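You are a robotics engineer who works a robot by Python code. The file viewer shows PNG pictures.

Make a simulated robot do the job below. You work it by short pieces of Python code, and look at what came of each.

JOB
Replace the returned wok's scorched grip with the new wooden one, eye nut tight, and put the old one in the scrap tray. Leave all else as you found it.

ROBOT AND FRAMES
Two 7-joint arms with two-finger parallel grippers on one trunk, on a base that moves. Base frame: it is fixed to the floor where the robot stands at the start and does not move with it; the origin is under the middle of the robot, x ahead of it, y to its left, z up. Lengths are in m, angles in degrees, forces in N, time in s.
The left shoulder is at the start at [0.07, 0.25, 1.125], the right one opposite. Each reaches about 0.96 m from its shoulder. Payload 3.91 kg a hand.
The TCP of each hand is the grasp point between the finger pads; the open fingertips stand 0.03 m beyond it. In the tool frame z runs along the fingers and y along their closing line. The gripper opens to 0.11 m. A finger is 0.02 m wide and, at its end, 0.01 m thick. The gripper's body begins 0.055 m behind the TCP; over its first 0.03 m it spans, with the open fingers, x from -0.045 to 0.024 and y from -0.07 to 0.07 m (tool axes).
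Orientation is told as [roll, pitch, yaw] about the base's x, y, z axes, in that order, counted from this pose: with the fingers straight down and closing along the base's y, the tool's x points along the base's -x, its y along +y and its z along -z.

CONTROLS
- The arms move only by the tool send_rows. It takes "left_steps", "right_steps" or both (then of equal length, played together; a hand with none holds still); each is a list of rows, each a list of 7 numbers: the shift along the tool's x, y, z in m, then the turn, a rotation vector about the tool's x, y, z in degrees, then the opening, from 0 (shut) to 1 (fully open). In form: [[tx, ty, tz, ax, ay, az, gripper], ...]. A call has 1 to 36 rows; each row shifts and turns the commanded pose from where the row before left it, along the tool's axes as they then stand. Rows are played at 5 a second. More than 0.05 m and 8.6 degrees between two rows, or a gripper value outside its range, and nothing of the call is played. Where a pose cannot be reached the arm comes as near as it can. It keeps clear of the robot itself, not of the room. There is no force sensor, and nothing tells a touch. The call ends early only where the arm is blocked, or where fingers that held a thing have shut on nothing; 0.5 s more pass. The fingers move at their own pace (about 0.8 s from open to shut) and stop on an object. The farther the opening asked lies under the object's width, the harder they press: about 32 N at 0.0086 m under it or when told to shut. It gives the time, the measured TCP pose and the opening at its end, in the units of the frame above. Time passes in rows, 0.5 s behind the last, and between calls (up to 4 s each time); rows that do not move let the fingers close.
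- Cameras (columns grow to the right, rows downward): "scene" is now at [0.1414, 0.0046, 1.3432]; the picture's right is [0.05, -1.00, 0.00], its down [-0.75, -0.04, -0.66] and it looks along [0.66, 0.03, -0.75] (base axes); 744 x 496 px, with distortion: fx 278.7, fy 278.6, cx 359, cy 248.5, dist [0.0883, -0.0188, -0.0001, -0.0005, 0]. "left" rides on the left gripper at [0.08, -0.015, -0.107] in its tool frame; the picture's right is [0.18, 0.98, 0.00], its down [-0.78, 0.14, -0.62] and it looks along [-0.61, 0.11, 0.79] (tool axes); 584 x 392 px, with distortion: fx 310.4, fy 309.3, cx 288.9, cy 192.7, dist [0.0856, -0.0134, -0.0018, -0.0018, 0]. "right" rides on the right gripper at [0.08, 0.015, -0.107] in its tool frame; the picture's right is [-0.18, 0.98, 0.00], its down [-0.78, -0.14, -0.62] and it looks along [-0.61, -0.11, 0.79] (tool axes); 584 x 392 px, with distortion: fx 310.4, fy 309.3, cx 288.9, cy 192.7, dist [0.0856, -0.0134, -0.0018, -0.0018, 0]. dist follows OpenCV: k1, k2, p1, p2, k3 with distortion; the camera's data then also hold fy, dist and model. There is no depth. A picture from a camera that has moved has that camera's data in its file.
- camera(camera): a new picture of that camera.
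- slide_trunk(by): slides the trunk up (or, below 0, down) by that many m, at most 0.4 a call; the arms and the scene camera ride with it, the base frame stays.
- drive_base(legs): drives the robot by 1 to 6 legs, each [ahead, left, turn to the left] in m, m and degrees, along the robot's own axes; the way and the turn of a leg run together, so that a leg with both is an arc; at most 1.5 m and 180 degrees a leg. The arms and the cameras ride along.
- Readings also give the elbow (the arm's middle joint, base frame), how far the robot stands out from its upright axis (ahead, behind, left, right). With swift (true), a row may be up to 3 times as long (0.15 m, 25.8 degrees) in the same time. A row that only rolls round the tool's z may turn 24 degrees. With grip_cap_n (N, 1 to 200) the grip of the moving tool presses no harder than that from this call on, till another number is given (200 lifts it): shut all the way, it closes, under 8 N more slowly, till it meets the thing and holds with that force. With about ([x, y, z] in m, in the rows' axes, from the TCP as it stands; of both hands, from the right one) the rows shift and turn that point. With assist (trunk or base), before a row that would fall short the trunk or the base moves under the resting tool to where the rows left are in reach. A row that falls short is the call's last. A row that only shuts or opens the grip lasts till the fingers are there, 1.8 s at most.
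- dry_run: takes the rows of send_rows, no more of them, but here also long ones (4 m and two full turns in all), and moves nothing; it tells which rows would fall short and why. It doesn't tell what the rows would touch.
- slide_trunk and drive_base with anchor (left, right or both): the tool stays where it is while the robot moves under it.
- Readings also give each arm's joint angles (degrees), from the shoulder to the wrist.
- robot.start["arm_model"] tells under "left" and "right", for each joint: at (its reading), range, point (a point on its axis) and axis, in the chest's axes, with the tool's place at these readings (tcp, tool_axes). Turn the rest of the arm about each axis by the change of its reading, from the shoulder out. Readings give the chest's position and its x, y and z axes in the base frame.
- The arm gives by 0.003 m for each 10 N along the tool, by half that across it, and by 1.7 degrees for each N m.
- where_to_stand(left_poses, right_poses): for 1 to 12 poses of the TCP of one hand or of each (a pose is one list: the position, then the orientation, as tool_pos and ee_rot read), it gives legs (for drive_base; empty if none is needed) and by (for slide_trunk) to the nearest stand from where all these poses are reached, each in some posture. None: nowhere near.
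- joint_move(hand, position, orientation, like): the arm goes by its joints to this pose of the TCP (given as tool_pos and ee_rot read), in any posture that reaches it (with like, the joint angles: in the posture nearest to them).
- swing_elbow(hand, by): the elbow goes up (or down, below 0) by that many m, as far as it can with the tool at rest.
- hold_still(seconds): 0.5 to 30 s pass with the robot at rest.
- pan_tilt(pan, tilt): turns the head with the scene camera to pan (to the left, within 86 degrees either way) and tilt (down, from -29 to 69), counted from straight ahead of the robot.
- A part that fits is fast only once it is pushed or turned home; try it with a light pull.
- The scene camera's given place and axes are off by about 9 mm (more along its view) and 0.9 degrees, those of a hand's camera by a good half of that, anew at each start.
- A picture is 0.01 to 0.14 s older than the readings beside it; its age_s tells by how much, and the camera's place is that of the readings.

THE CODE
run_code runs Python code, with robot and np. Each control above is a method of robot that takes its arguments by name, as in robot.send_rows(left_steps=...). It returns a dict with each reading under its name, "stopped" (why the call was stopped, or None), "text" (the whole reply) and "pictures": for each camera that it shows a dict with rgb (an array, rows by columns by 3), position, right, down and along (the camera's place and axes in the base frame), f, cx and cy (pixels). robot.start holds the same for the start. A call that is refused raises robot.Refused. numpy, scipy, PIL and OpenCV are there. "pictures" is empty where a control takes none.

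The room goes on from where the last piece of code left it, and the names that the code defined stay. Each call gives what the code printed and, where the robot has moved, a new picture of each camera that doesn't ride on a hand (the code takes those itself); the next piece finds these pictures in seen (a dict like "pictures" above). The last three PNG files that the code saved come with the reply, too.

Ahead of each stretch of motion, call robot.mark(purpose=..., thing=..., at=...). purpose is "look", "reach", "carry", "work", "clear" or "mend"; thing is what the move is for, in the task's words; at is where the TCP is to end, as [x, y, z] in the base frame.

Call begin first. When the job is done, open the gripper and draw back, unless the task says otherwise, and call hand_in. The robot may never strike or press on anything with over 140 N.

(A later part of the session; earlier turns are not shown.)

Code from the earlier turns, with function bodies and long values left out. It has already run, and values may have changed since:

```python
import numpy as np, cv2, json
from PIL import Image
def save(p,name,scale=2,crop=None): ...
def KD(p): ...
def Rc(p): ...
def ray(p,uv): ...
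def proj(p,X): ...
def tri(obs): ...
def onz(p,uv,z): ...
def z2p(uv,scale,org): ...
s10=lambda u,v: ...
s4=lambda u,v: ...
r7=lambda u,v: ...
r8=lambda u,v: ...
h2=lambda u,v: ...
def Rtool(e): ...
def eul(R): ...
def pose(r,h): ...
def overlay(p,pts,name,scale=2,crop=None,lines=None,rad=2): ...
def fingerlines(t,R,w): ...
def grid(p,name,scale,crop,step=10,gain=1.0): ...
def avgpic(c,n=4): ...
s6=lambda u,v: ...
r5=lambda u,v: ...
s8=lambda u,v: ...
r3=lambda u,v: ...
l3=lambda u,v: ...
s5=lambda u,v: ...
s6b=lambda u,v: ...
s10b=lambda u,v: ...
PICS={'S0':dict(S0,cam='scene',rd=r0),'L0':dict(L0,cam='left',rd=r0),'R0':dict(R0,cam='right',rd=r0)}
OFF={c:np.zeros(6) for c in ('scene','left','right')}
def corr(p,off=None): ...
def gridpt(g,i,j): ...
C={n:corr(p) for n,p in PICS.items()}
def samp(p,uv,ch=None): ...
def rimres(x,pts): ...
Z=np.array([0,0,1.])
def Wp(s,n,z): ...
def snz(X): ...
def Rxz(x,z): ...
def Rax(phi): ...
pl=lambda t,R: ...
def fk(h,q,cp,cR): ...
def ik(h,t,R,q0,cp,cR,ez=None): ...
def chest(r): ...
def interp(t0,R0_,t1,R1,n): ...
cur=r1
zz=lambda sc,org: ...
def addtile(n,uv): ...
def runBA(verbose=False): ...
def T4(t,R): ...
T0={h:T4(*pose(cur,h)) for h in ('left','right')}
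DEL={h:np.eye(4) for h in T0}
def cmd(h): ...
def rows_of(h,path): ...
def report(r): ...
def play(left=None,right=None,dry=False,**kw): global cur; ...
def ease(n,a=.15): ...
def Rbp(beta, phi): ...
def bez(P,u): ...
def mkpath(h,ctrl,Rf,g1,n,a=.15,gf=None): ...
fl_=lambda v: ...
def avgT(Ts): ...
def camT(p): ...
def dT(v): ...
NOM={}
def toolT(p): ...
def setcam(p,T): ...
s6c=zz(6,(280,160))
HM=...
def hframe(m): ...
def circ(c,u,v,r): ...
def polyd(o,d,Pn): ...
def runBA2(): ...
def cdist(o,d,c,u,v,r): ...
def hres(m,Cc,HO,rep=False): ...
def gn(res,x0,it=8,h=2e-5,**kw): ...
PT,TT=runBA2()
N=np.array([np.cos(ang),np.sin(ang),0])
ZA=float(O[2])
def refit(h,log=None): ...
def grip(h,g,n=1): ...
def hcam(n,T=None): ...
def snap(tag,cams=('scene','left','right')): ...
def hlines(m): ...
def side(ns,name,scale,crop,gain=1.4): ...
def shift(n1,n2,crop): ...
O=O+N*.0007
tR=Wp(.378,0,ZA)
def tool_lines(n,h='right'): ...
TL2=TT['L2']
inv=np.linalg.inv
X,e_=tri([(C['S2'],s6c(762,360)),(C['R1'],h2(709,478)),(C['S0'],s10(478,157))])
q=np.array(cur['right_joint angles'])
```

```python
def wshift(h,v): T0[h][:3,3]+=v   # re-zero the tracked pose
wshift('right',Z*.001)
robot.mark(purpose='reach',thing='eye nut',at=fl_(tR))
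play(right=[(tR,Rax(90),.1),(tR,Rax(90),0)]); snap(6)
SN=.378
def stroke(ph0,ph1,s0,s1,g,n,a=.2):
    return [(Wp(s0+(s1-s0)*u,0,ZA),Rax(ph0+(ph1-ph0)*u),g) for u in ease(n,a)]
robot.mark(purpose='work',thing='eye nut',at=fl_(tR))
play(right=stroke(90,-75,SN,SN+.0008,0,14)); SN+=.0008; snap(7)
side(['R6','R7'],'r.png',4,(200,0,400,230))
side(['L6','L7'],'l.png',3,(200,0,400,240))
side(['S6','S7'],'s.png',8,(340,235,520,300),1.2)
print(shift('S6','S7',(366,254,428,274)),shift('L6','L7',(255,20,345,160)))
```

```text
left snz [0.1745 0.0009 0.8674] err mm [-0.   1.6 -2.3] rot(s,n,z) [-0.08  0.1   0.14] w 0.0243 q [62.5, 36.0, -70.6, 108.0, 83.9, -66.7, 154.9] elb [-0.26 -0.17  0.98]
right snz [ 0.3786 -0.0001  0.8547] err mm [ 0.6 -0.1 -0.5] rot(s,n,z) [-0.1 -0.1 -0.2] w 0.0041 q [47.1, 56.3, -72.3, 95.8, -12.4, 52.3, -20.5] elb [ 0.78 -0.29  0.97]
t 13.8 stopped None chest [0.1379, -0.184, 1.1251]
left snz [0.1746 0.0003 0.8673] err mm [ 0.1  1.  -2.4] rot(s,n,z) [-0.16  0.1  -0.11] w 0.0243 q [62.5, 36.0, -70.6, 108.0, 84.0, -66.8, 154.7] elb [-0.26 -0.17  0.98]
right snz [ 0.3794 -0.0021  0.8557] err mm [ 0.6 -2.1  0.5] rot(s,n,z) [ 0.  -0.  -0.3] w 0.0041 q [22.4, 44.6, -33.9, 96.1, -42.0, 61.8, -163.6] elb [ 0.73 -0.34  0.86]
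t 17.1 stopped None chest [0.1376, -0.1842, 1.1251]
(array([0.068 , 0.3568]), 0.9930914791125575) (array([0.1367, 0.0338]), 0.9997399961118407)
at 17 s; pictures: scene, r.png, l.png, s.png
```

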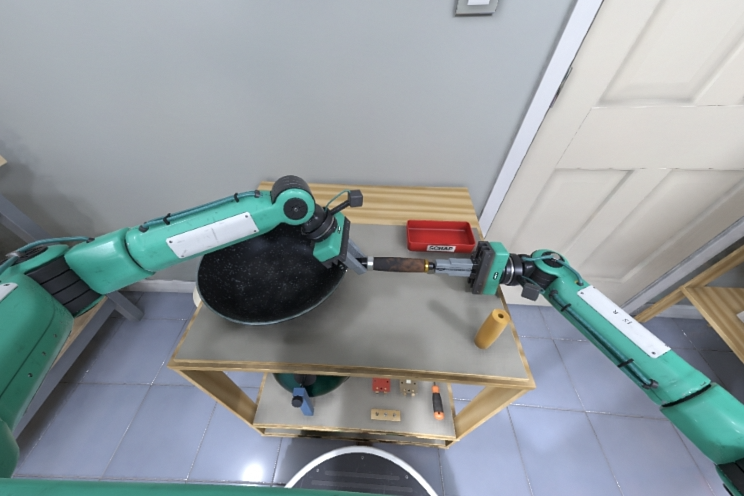

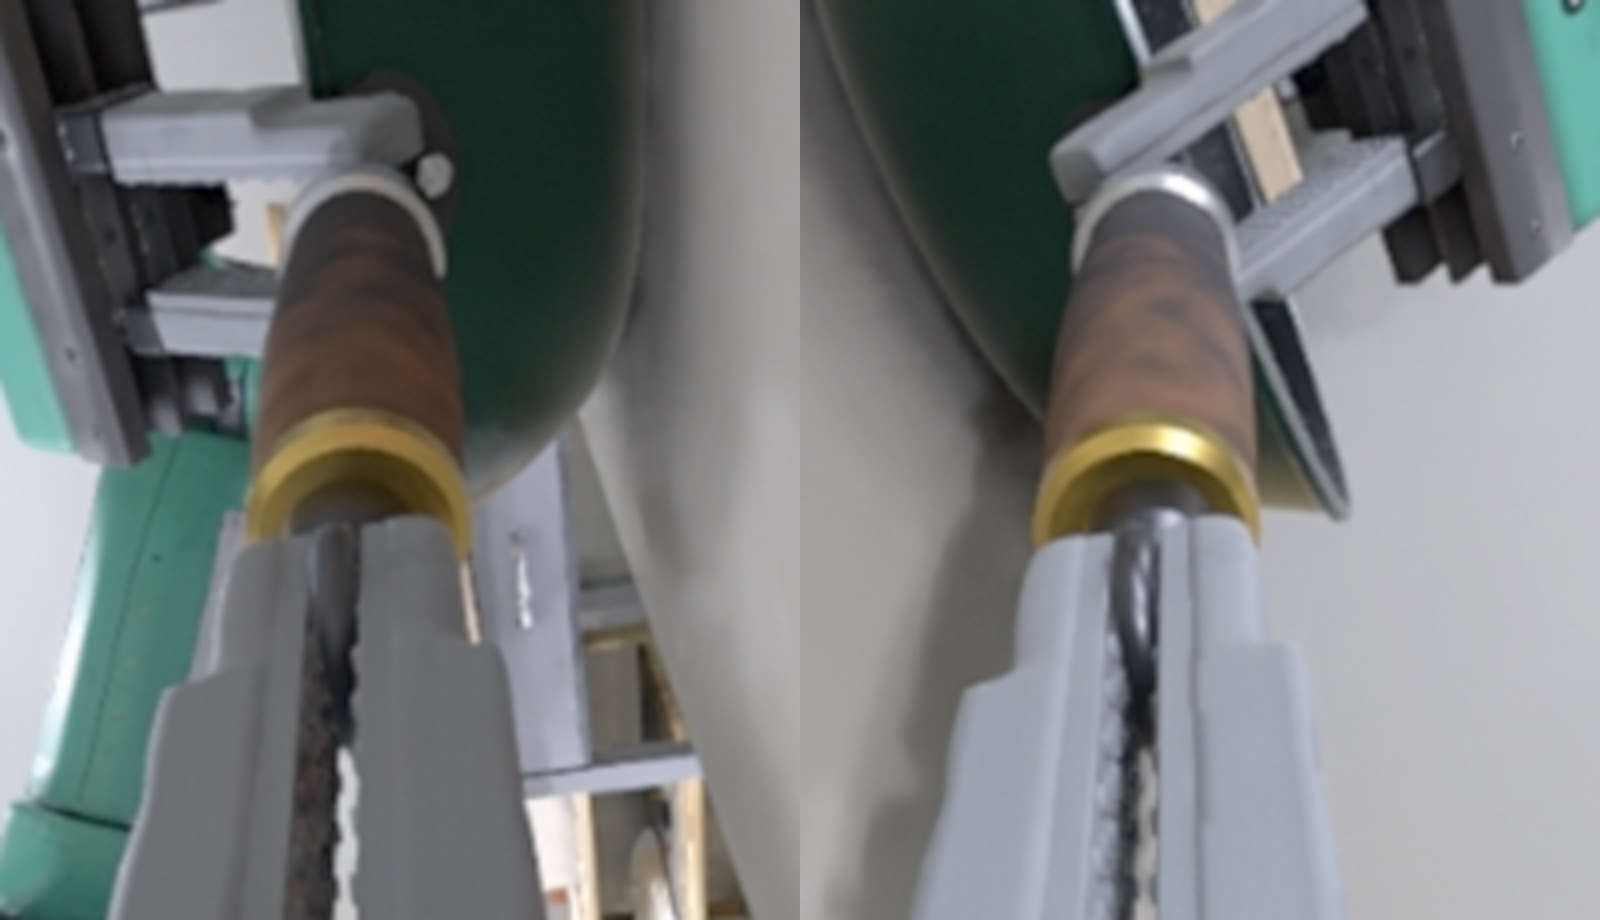

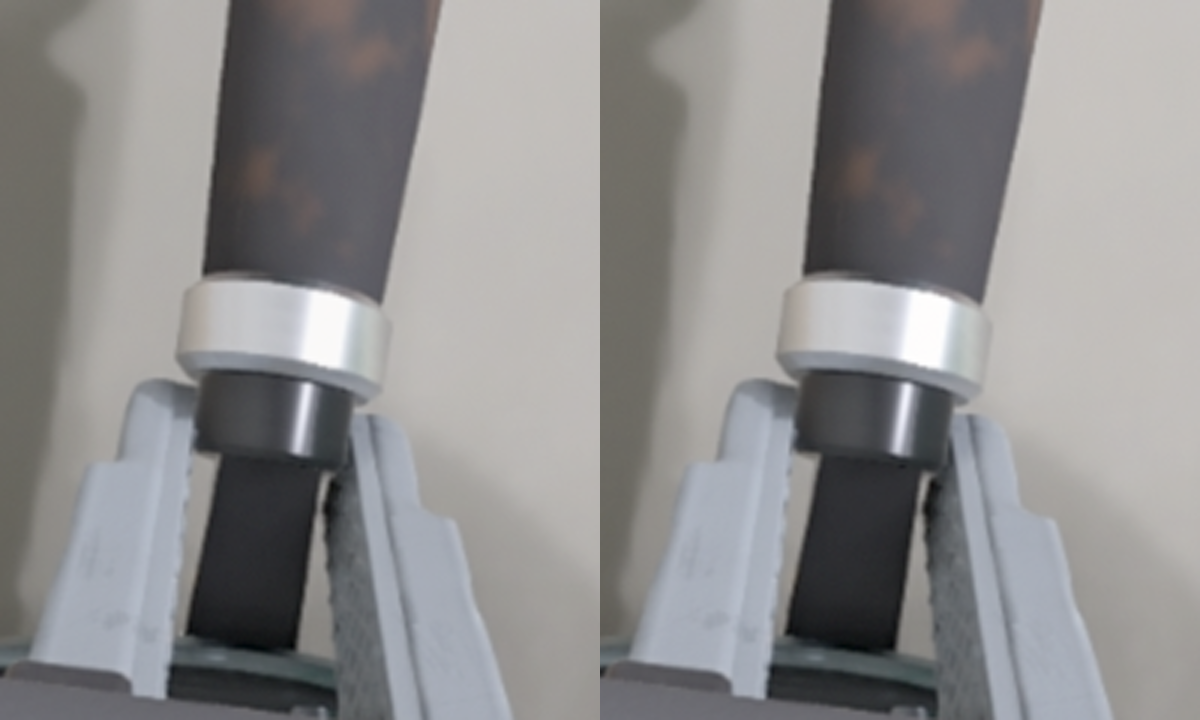

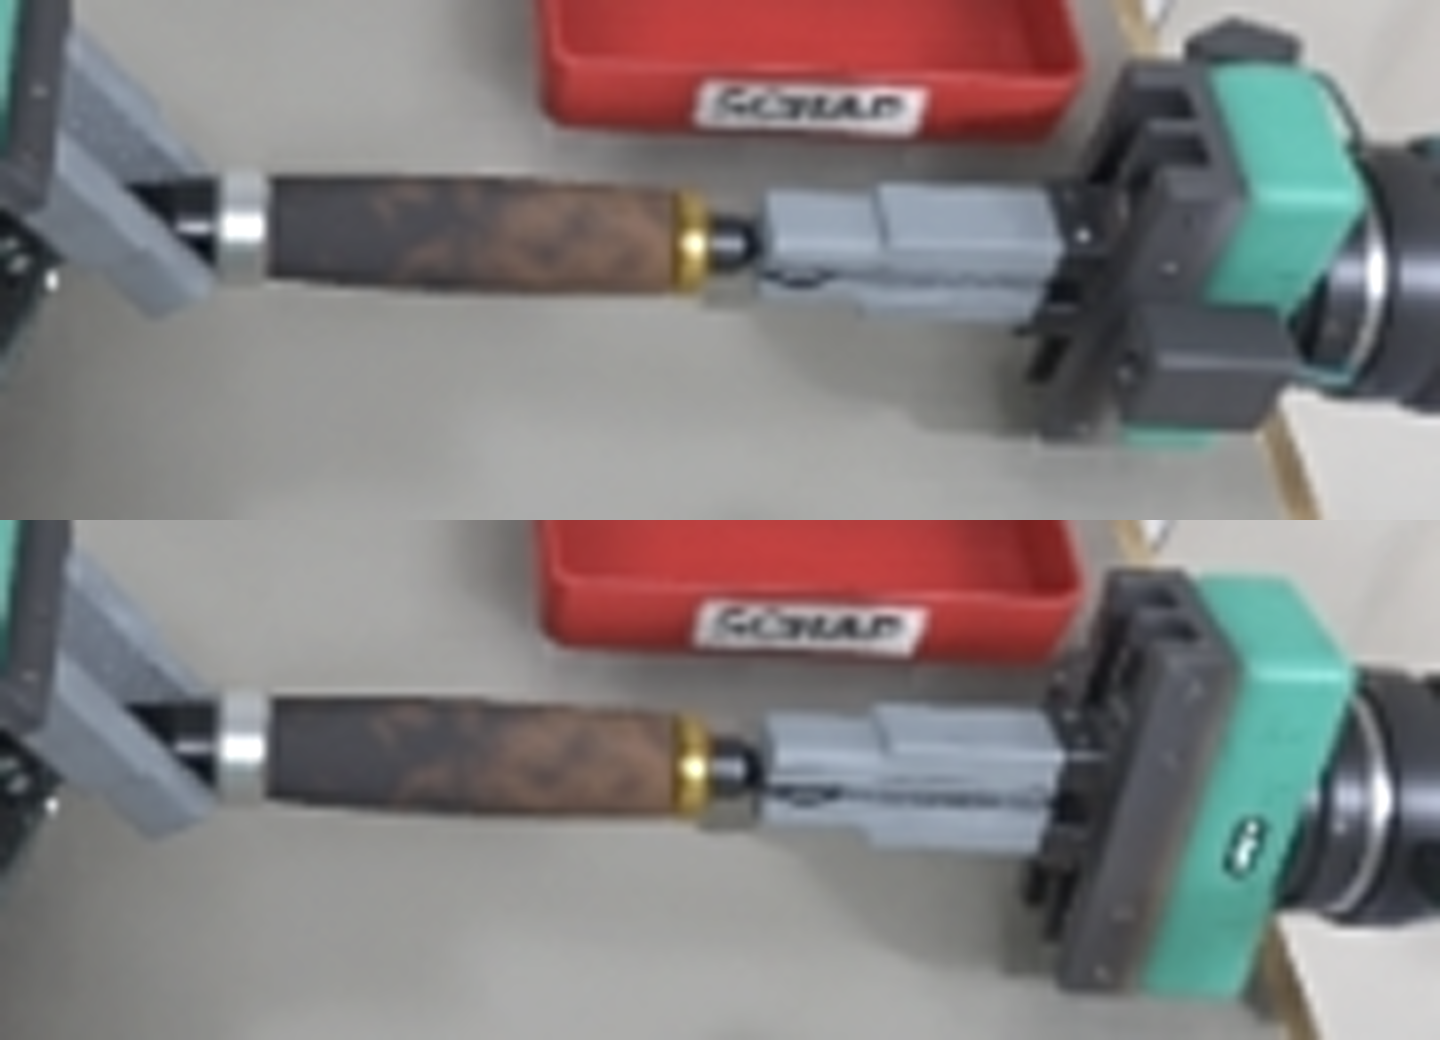

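```python
print('brass',shift('S6','S7',(420,258,430,274)),'grip',shift('S6','S7',(366,254,415,274)),'collar',shift('S6','S7',(429,260,437,271)))
k_=7; TURN=165
def regrip(ph0,ph1,s):
    t,R=cmd('right'); s0=snz(t)[0]
    p=[(t,R,.34)]
    if abs(s-s0)>1e-5: p+=[(Wp(s,0,ZA),Rax(ph0+np.sign(ph1-ph0)*8),.34)]; ph0=ph0+np.sign(ph1-ph0)*8
    return p+stroke(ph0,ph1,s,s,.34,9,a=.12)+[(Wp(s,0,ZA),Rax(ph1),0)]
def unscrew(lead=.002):
    global k_,TURN
    play(right=regrip(-75,105,SN)); k_+=1; snap(k_); a=k_
    play(right=stroke(105,-75,SN,SN+lead,0,12)); k_+=1; snap(k_); b=k_; TURN+=180
    side([f'R{a}',f'R{b}'],'r.png',5,(220,20,360,200))
    side(['S6',f'S{a}',f'S{b}'],'s.png',12,(360,250,470,282),1.2)
    print(TURN,'brass',shift('S6',f'S{b}',(420,258,428,274)),'grip',shift('S6',f'S{b}',(366,254,415,274)),'L',shift('L6',f'L{b}',(255,20,345,160)))
unscrew()
```

```text
brass (array([-0.0588,  0.442 ]), 0.9803716866438819) grip (array([0.1155, 0.3152]), 0.9952361732964381) collar (array([0.0877, 0.4652]), 0.8980813387346798)
left snz [0.1746 0.0008 0.8672] err mm [ 0.1  1.5 -2.5] rot(s,n,z) [-0.33  0.1  -0.03] w 0.0243 q [62.5, 36.0, -70.5, 108.0, 84.0, -66.8, 154.9] elb [-0.26 -0.17  0.98]
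right snz [ 0.3784 -0.0014  0.8542] err mm [-0.4 -1.4 -1. ] rot(s,n,z) [-0.2  -0.1  -0.27] w 0.0043 q [49.7, 56.8, -75.8, 96.0, -9.8, 51.9, -7.4] elb [ 0.78 -0.28  0.98]
t 20.2 stopped None chest [0.1368, -0.184, 1.124]
left snz [0.1751 0.0006 0.8673] err mm [ 0.6  1.3 -2.4] rot(s,n,z) [-0.25  0.1  -0.07] w 0.0243 q [62.5, 36.0, -70.5, 108.0, 84.0, -66.7, 154.8] elb [-0.26 -0.17  0.98]
right snz [ 0.3798 -0.0008  0.8559] err mm [-1.  -0.8  0.7] rot(s,n,z) [-0.   -0.1  -0.37] w 0.0039 q [22.7, 44.8, -34.1, 96.0, -41.9, 61.8, -163.6] elb [ 0.73 -0.34  0.86]
t 23.0 stopped None chest [0.1366, -0.184, 1.1244]
345 brass (array([0.2868, 0.0358]), 0.9698992076900377) grip (array([0.272 , 0.0287]), 0.9967104289760925) L (array([ 0.1506, -0.0082]), 0.9996554796284676)
at 23 s; pictures: scene, r.png, s.png
```

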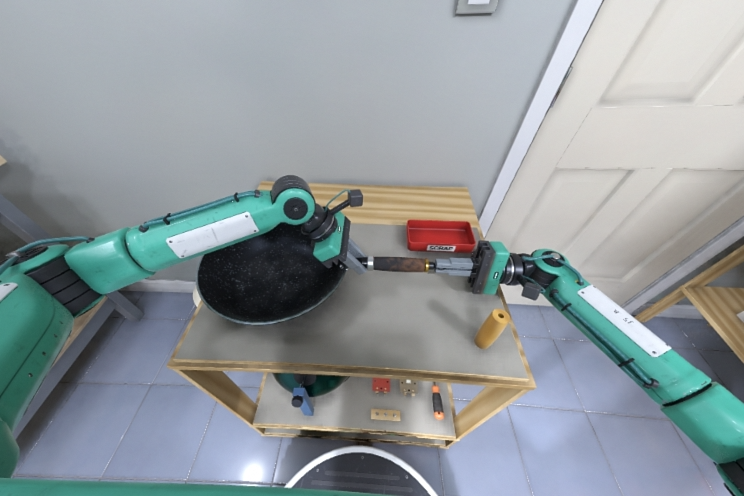

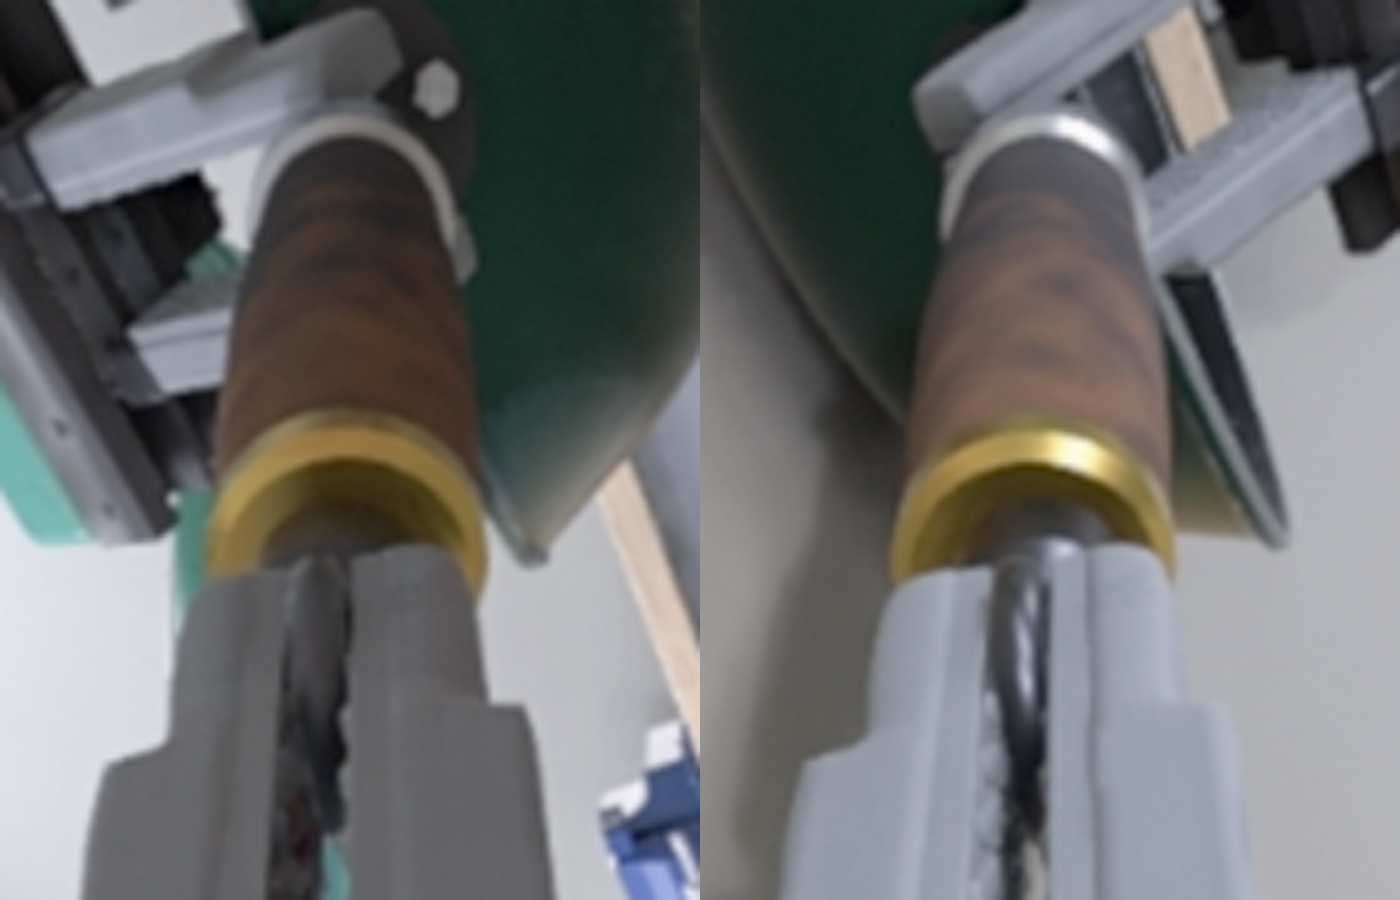

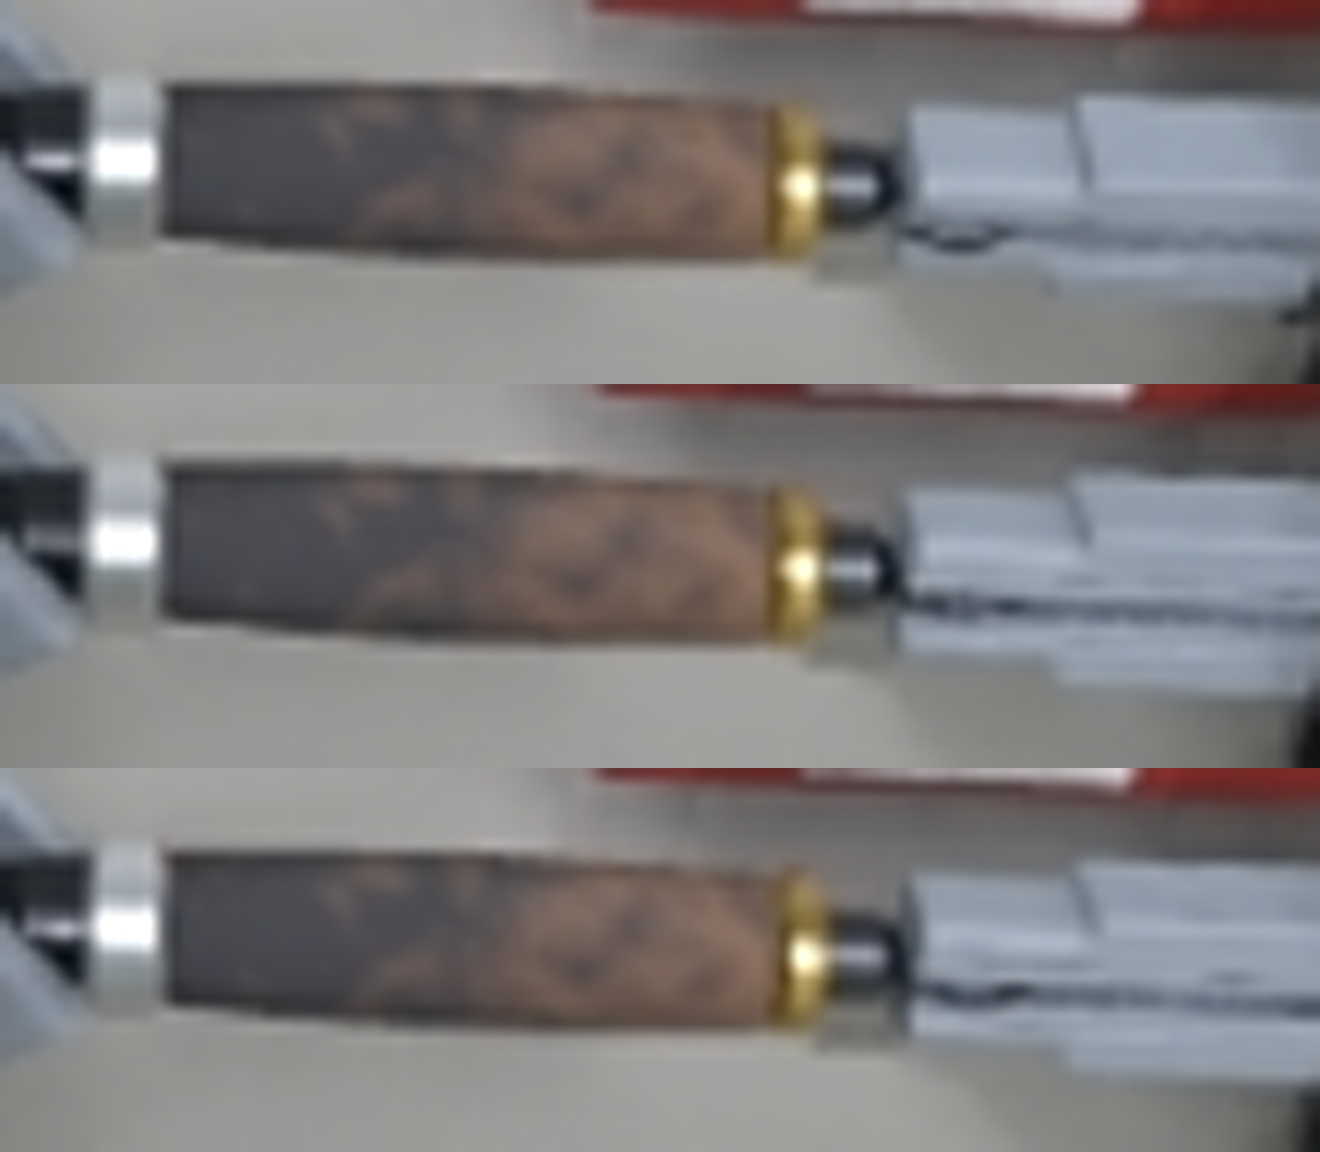

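```python
print(shift('R7','R9',(258,95,318,120)),shift('R7','R9',(262,40,315,95)))
SN+=.0003
unscrew()
print(shift('R9',f'R{k_}',(258,95,318,120)),shift('R9',f'R{k_}',(262,40,315,95)))
```

```text
(array([ 0.0201, -0.0296]), 0.9991671341713663) (array([ 0.1172, -0.2631]), 0.9981989789710546)
left snz [0.1747 0.0009 0.8673] err mm [ 0.2  1.6 -2.4] rot(s,n,z) [-0.33  0.1  -0.03] w 0.0243 q [62.5, 36.0, -70.5, 108.0, 84.0, -66.7, 154.9] elb [-0.26 -0.17  0.98]
right snz [ 0.3783 -0.002   0.8544] err mm [-0.8 -2.  -0.8] rot(s,n,z) [-0.3  -0.1  -0.07] w 0.0041 q [49.1, 56.7, -74.9, 95.9, -10.7, 52.1, -6.5] elb [ 0.78 -0.28  0.97]
t 26.7 stopped None chest [0.1368, -0.1841, 1.1245]
left snz [0.1751 0.0002 0.8672] err mm [ 0.6  0.9 -2.5] rot(s,n,z) [-0.16  0.   -0.11] w 0.0243 q [62.5, 35.9, -70.5, 107.9, 84.1, -66.8, 154.6] elb [-0.26 -0.17  0.97]
right snz [ 0.3793 -0.0019  0.8538] err mm [-1.8 -1.9 -1.4] rot(s,n,z) [-0.1  0.  -0.5] w 0.0044 q [22.6, 44.7, -34.1, 96.0, -41.8, 61.7, -163.7] elb [ 0.73 -0.34  0.86]
t 29.5 stopped None chest [0.1367, -0.1835, 1.125]
525 brass (array([0.188 , 0.3284]), 0.9709043357146466) grip (array([0.2933, 0.3189]), 0.9949749398996552) L (array([ 0.1087, -0.1329]), 0.9997718816805574)
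(array([-0.1131, -0.9068]), 0.9985297075437725) (array([-0.2678, -0.7931]), 0.995135921978569)
at 30 s; pictures: scene, r.png, s.png
```

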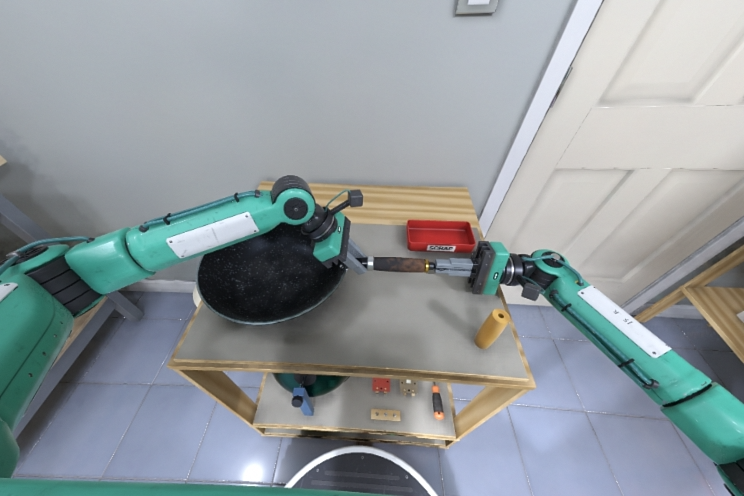

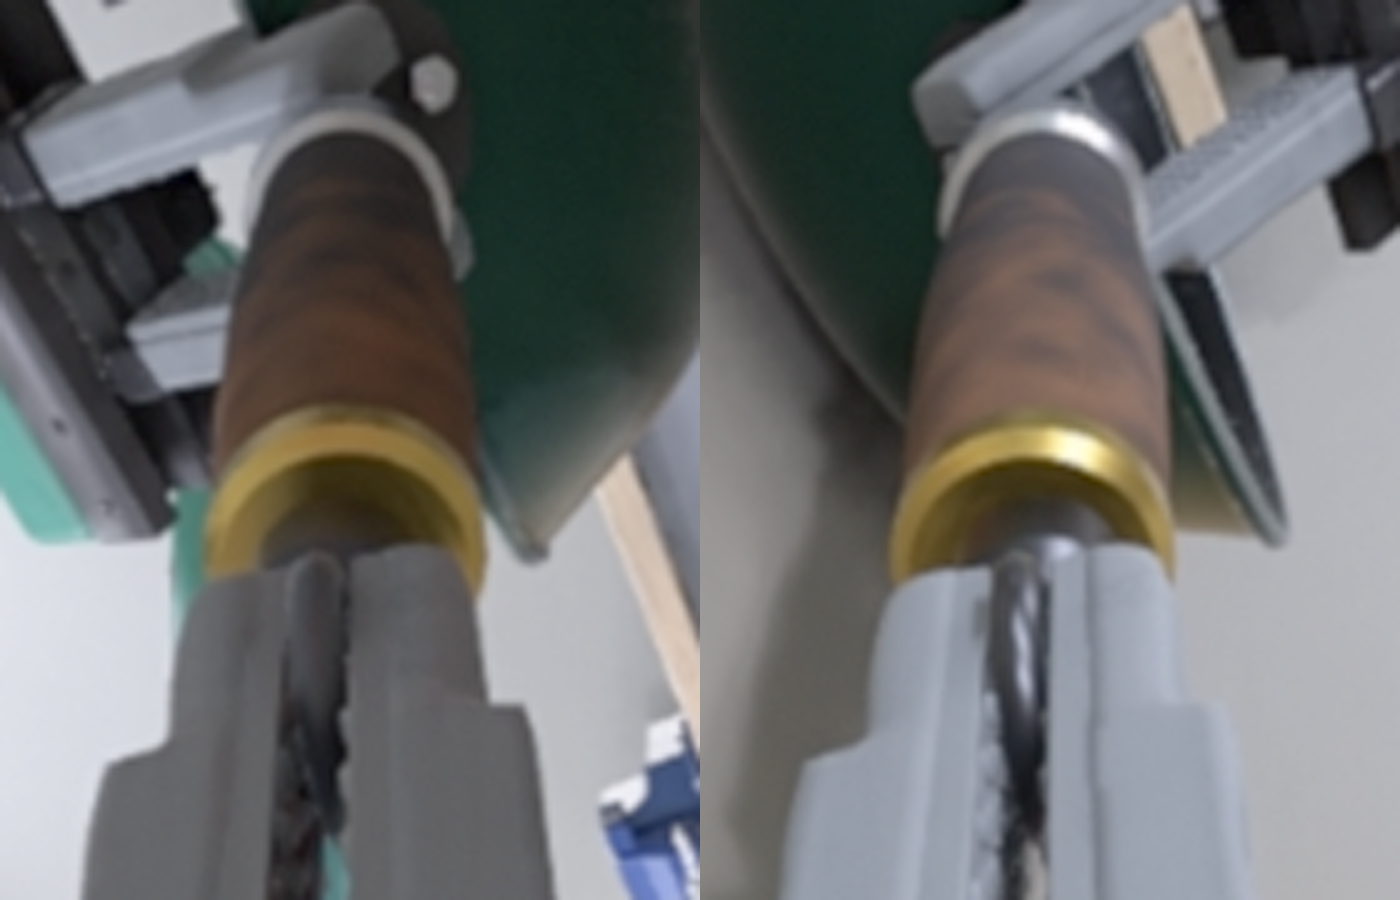

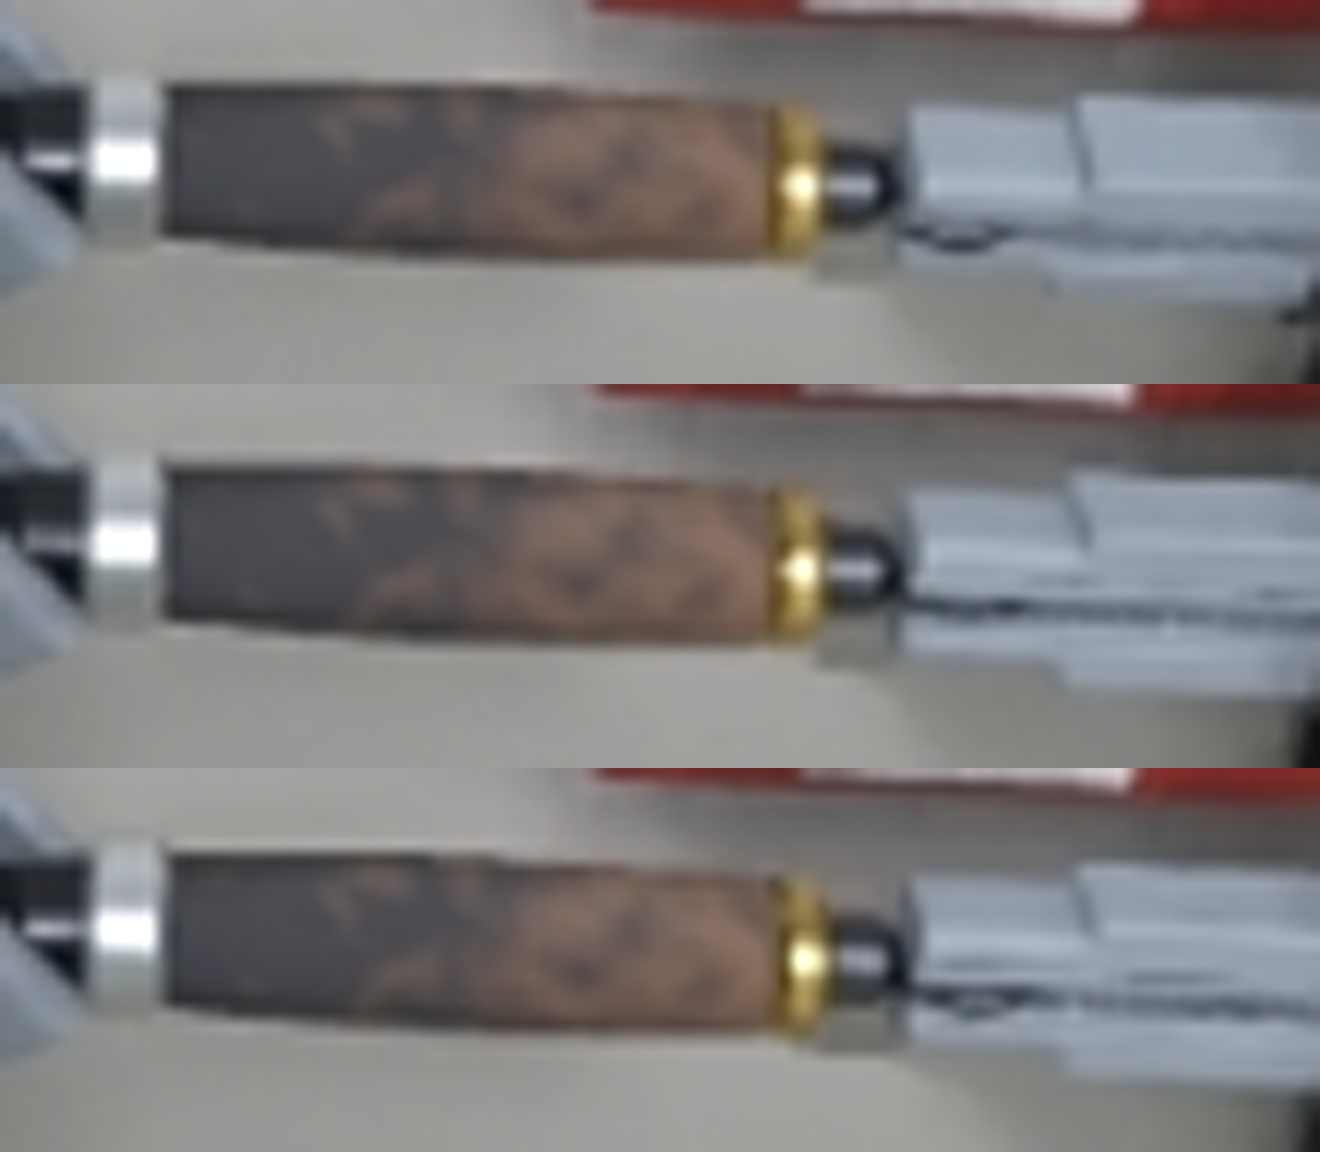

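```python
SN+=.0002
unscrew()
print(shift('R9',f'R{k_}',(258,95,318,120)),shift('R9',f'R{k_}',(262,40,315,95)))
print(shift('R8',f'R{k_-1}',(258,95,318,120)),shift('R8',f'R{k_-1}',(262,40,315,95)))
```

```text
left snz [0.1747 0.0008 0.8673] err mm [ 0.2  1.5 -2.4] rot(s,n,z) [-0.25 -0.    0.13] w 0.0243 q [62.6, 36.0, -70.5, 108.1, 84.0, -66.8, 154.9] elb [-0.26 -0.17  0.97]
right snz [ 0.3793 -0.0019  0.8543] err mm [-0.  -1.9 -0.9] rot(s,n,z) [-0.1  -0.1   0.03] w 0.0044 q [49.5, 56.9, -75.5, 96.0, -10.1, 52.2, -7.2] elb [ 0.78 -0.29  0.98]
t 33.1 stopped None chest [0.1375, -0.1837, 1.1254]
left snz [ 0.1748 -0.0001  0.8676] err mm [ 0.3  0.6 -2.1] rot(s,n,z) [-0.16  0.   -0.11] w 0.0243 q [62.6, 36.0, -70.5, 108.1, 84.2, -66.8, 154.7] elb [-0.26 -0.17  0.97]
right snz [ 0.3811 -0.0002  0.855 ] err mm [-0.2 -0.2 -0.2] rot(s,n,z) [ 0.2  -0.1  -0.37] w 0.0044 q [22.8, 44.9, -34.1, 96.1, -41.8, 61.7, -163.6] elb [ 0.73 -0.34  0.86]
t 36.1 stopped None chest [0.1373, -0.1837, 1.1254]
705 brass (array([ 0.2431, -0.1093]), 0.9674104331240679) grip (array([ 0.2354, -0.0671]), 0.9969318193075539) L (array([ 0.0769, -0.1098]), 0.9996720241585468)
(array([-0.2484, -2.5428]), 0.9964052456675351) (array([-0.2874, -1.7207]), 0.9939729133306526)
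(array([-0.1571, -2.2263]), 0.9859373105894605) (array([-0.2668, -1.7308]), 0.9978892578444977)
at 36 s; pictures: scene, r.png, s.png
```

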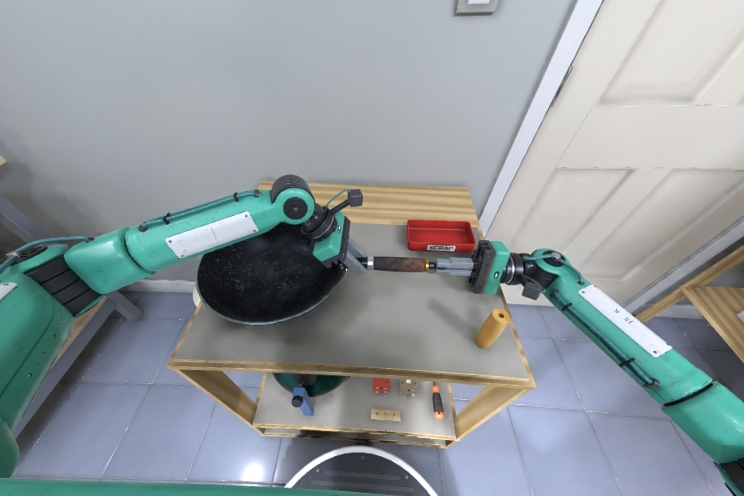

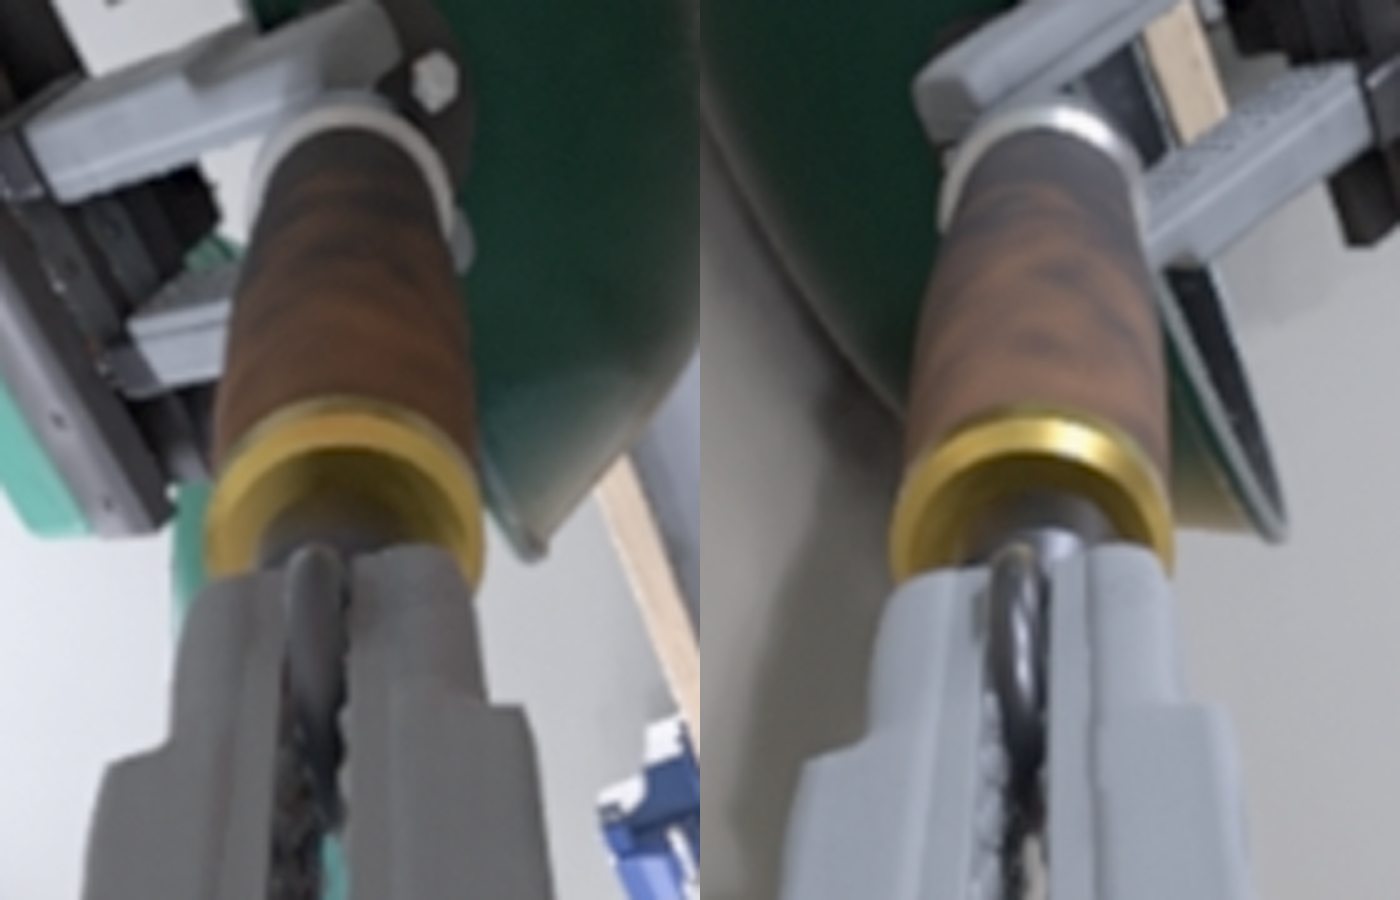

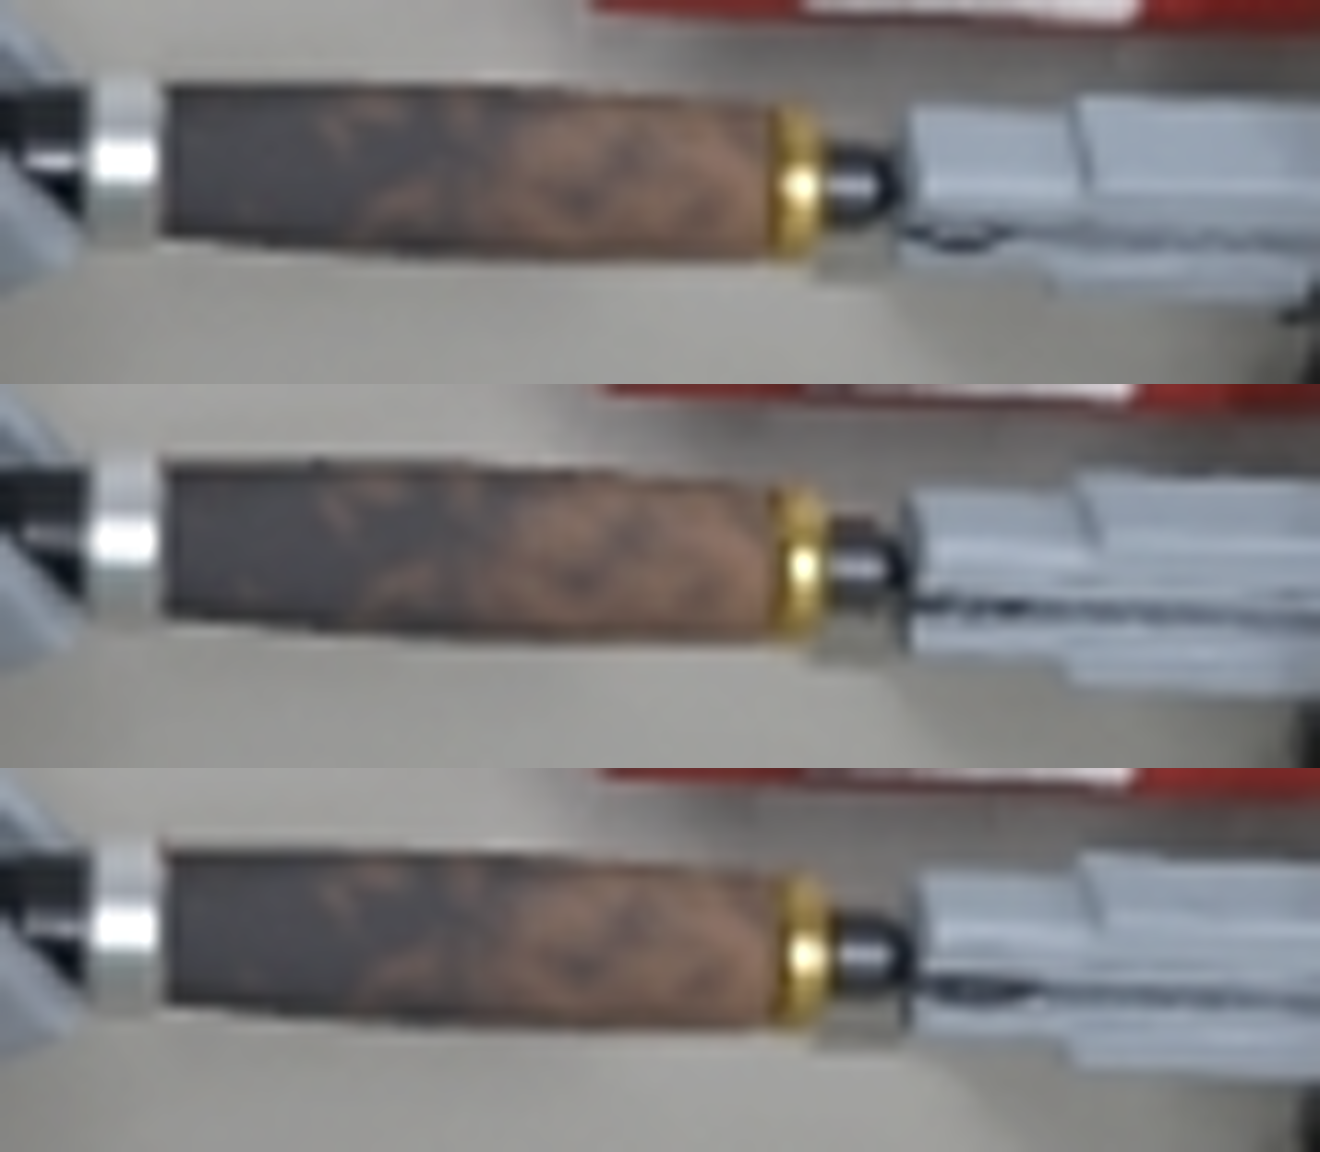

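```python
def aff(n1,n2,crop):
    return shift(n1,n2,crop)[0]
for k in range(7,k_+1):
    g=aff('S6',f'S{k}',(366,254,415,274)); t=aff('S6',f'S{k}',(402,215,470,250)); w=aff('S6',f'S{k}',(195,250,300,328))
    print(k,'grip-tray',g-t,'wok-tray',w-t,'L',aff('L6',f'L{k}',(255,20,345,160)))
side([f'R{k}' for k in (7,9,11,13)],'r.png',6,(255,90,320,190))
```

```text
7 grip-tray [0.3129 0.2964] wok-tray [ 0.4349 -0.2534] L [0.1367 0.0338]
8 grip-tray [0.1956 0.066 ] wok-tray [-0.1112 -0.0628] L [ 0.0701 -0.0104]
9 grip-tray [0.3264 0.2164] wok-tray [ 0.3636 -0.2302] L [ 0.1506 -0.0082]
10 grip-tray [0.2259 0.0683] wok-tray [ 0.0689 -0.0817] L [ 0.0854 -0.0893]
11 grip-tray [0.3732 0.4301] wok-tray [ 0.4877 -0.2897] L [ 0.1087 -0.1329]
12 grip-tray [0.2666 0.0651] wok-tray [-0.1136  0.001 ] L [ 0.0472 -0.1391]
13 grip-tray [0.3387 0.2939] wok-tray [ 0.0311 -0.0067] L [ 0.0769 -0.1098]
at 36 s; pictures: r.png
```

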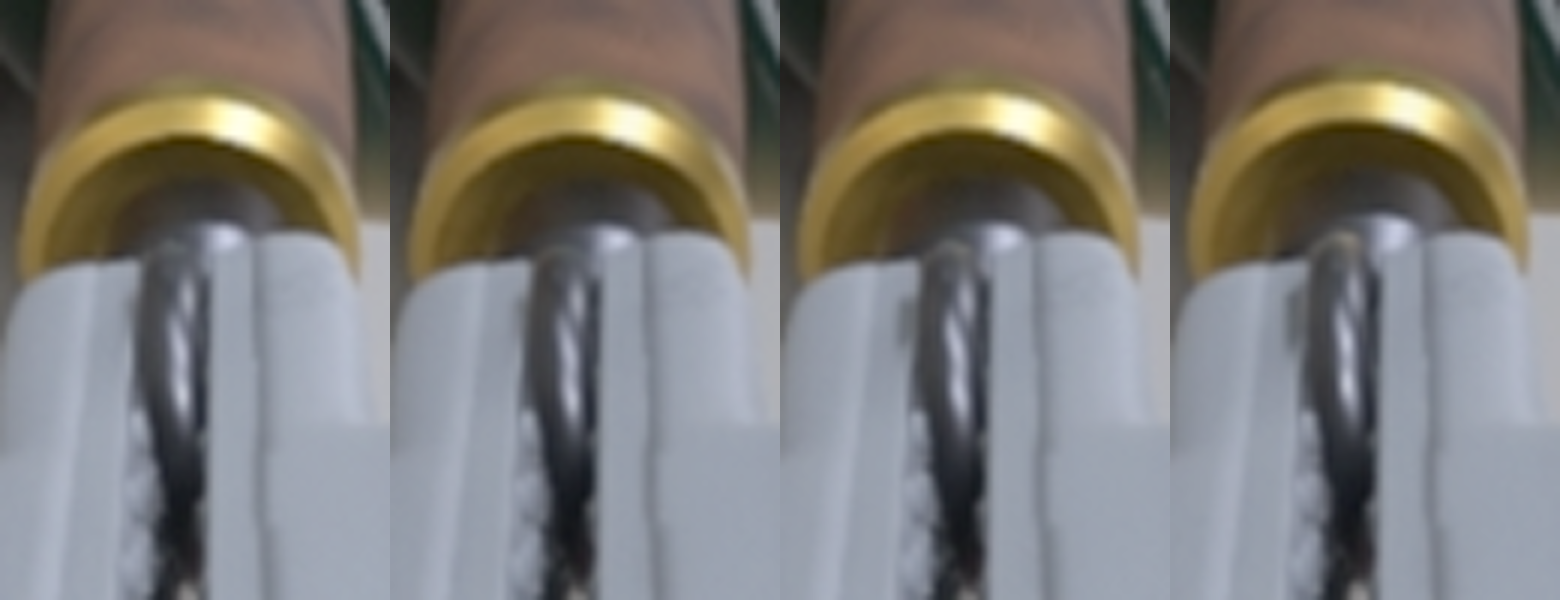

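```python
play(right=stroke(-75,-75,SN+.002,SN+.005,0,2,a=0)); k_+=1; snap(k_)
for k in (k_-1,k_):
    g=aff('S6',f'S{k}',(366,254,415,274)); t=aff('S6',f'S{k}',(402,215,470,250)); w=aff('S6',f'S{k}',(195,250,300,328))
    print(k,'grip-tray',g-t,'wok-tray',w-t,'L',aff('L6',f'L{k}',(255,20,345,160)))
print(shift(f'R{k_-1}',f'R{k_}',(258,95,318,116)),shift(f'R{k_-1}',f'R{k_}',(262,40,315,95)))
side([f'R{k}' for k in (k_-1,k_)],'r.png',5,(220,20,360,200))
side([f'S{k}' for k in (k_-1,k_)],'s.png',12,(360,250,470,282),1.2)
```

```text
left snz [ 0.1751 -0.0002  0.8674] err mm [ 0.6  0.5 -2.3] rot(s,n,z) [-0.16  0.   -0.11] w 0.0243 q [62.6, 35.9, -70.5, 108.1, 84.1, -66.9, 154.7] elb [-0.26 -0.17  0.97]
right snz [ 0.3815 -0.0006  0.8547] err mm [-2.8 -0.6 -0.5] rot(s,n,z) [ 0.1  -0.1  -0.47] w 0.0044 q [22.6, 45.0, -34.0, 96.1, -41.7, 61.7, -163.7] elb [ 0.73 -0.34  0.86]
t 36.9 stopped None chest [0.1371, -0.1833, 1.1255]
13 grip-tray [0.3387 0.2939] wok-tray [ 0.0311 -0.0067] L [ 0.0769 -0.1098]
14 grip-tray [0.3943 0.4838] wok-tray [ 0.2504 -0.1573] L [ 0.0984 -0.1184]
(array([-0.0199, -0.0118]), 0.999155558804054) (array([-0.0706,  0.1116]), 0.997229008191248)
at 37 s; pictures: scene, r.png, s.png
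```

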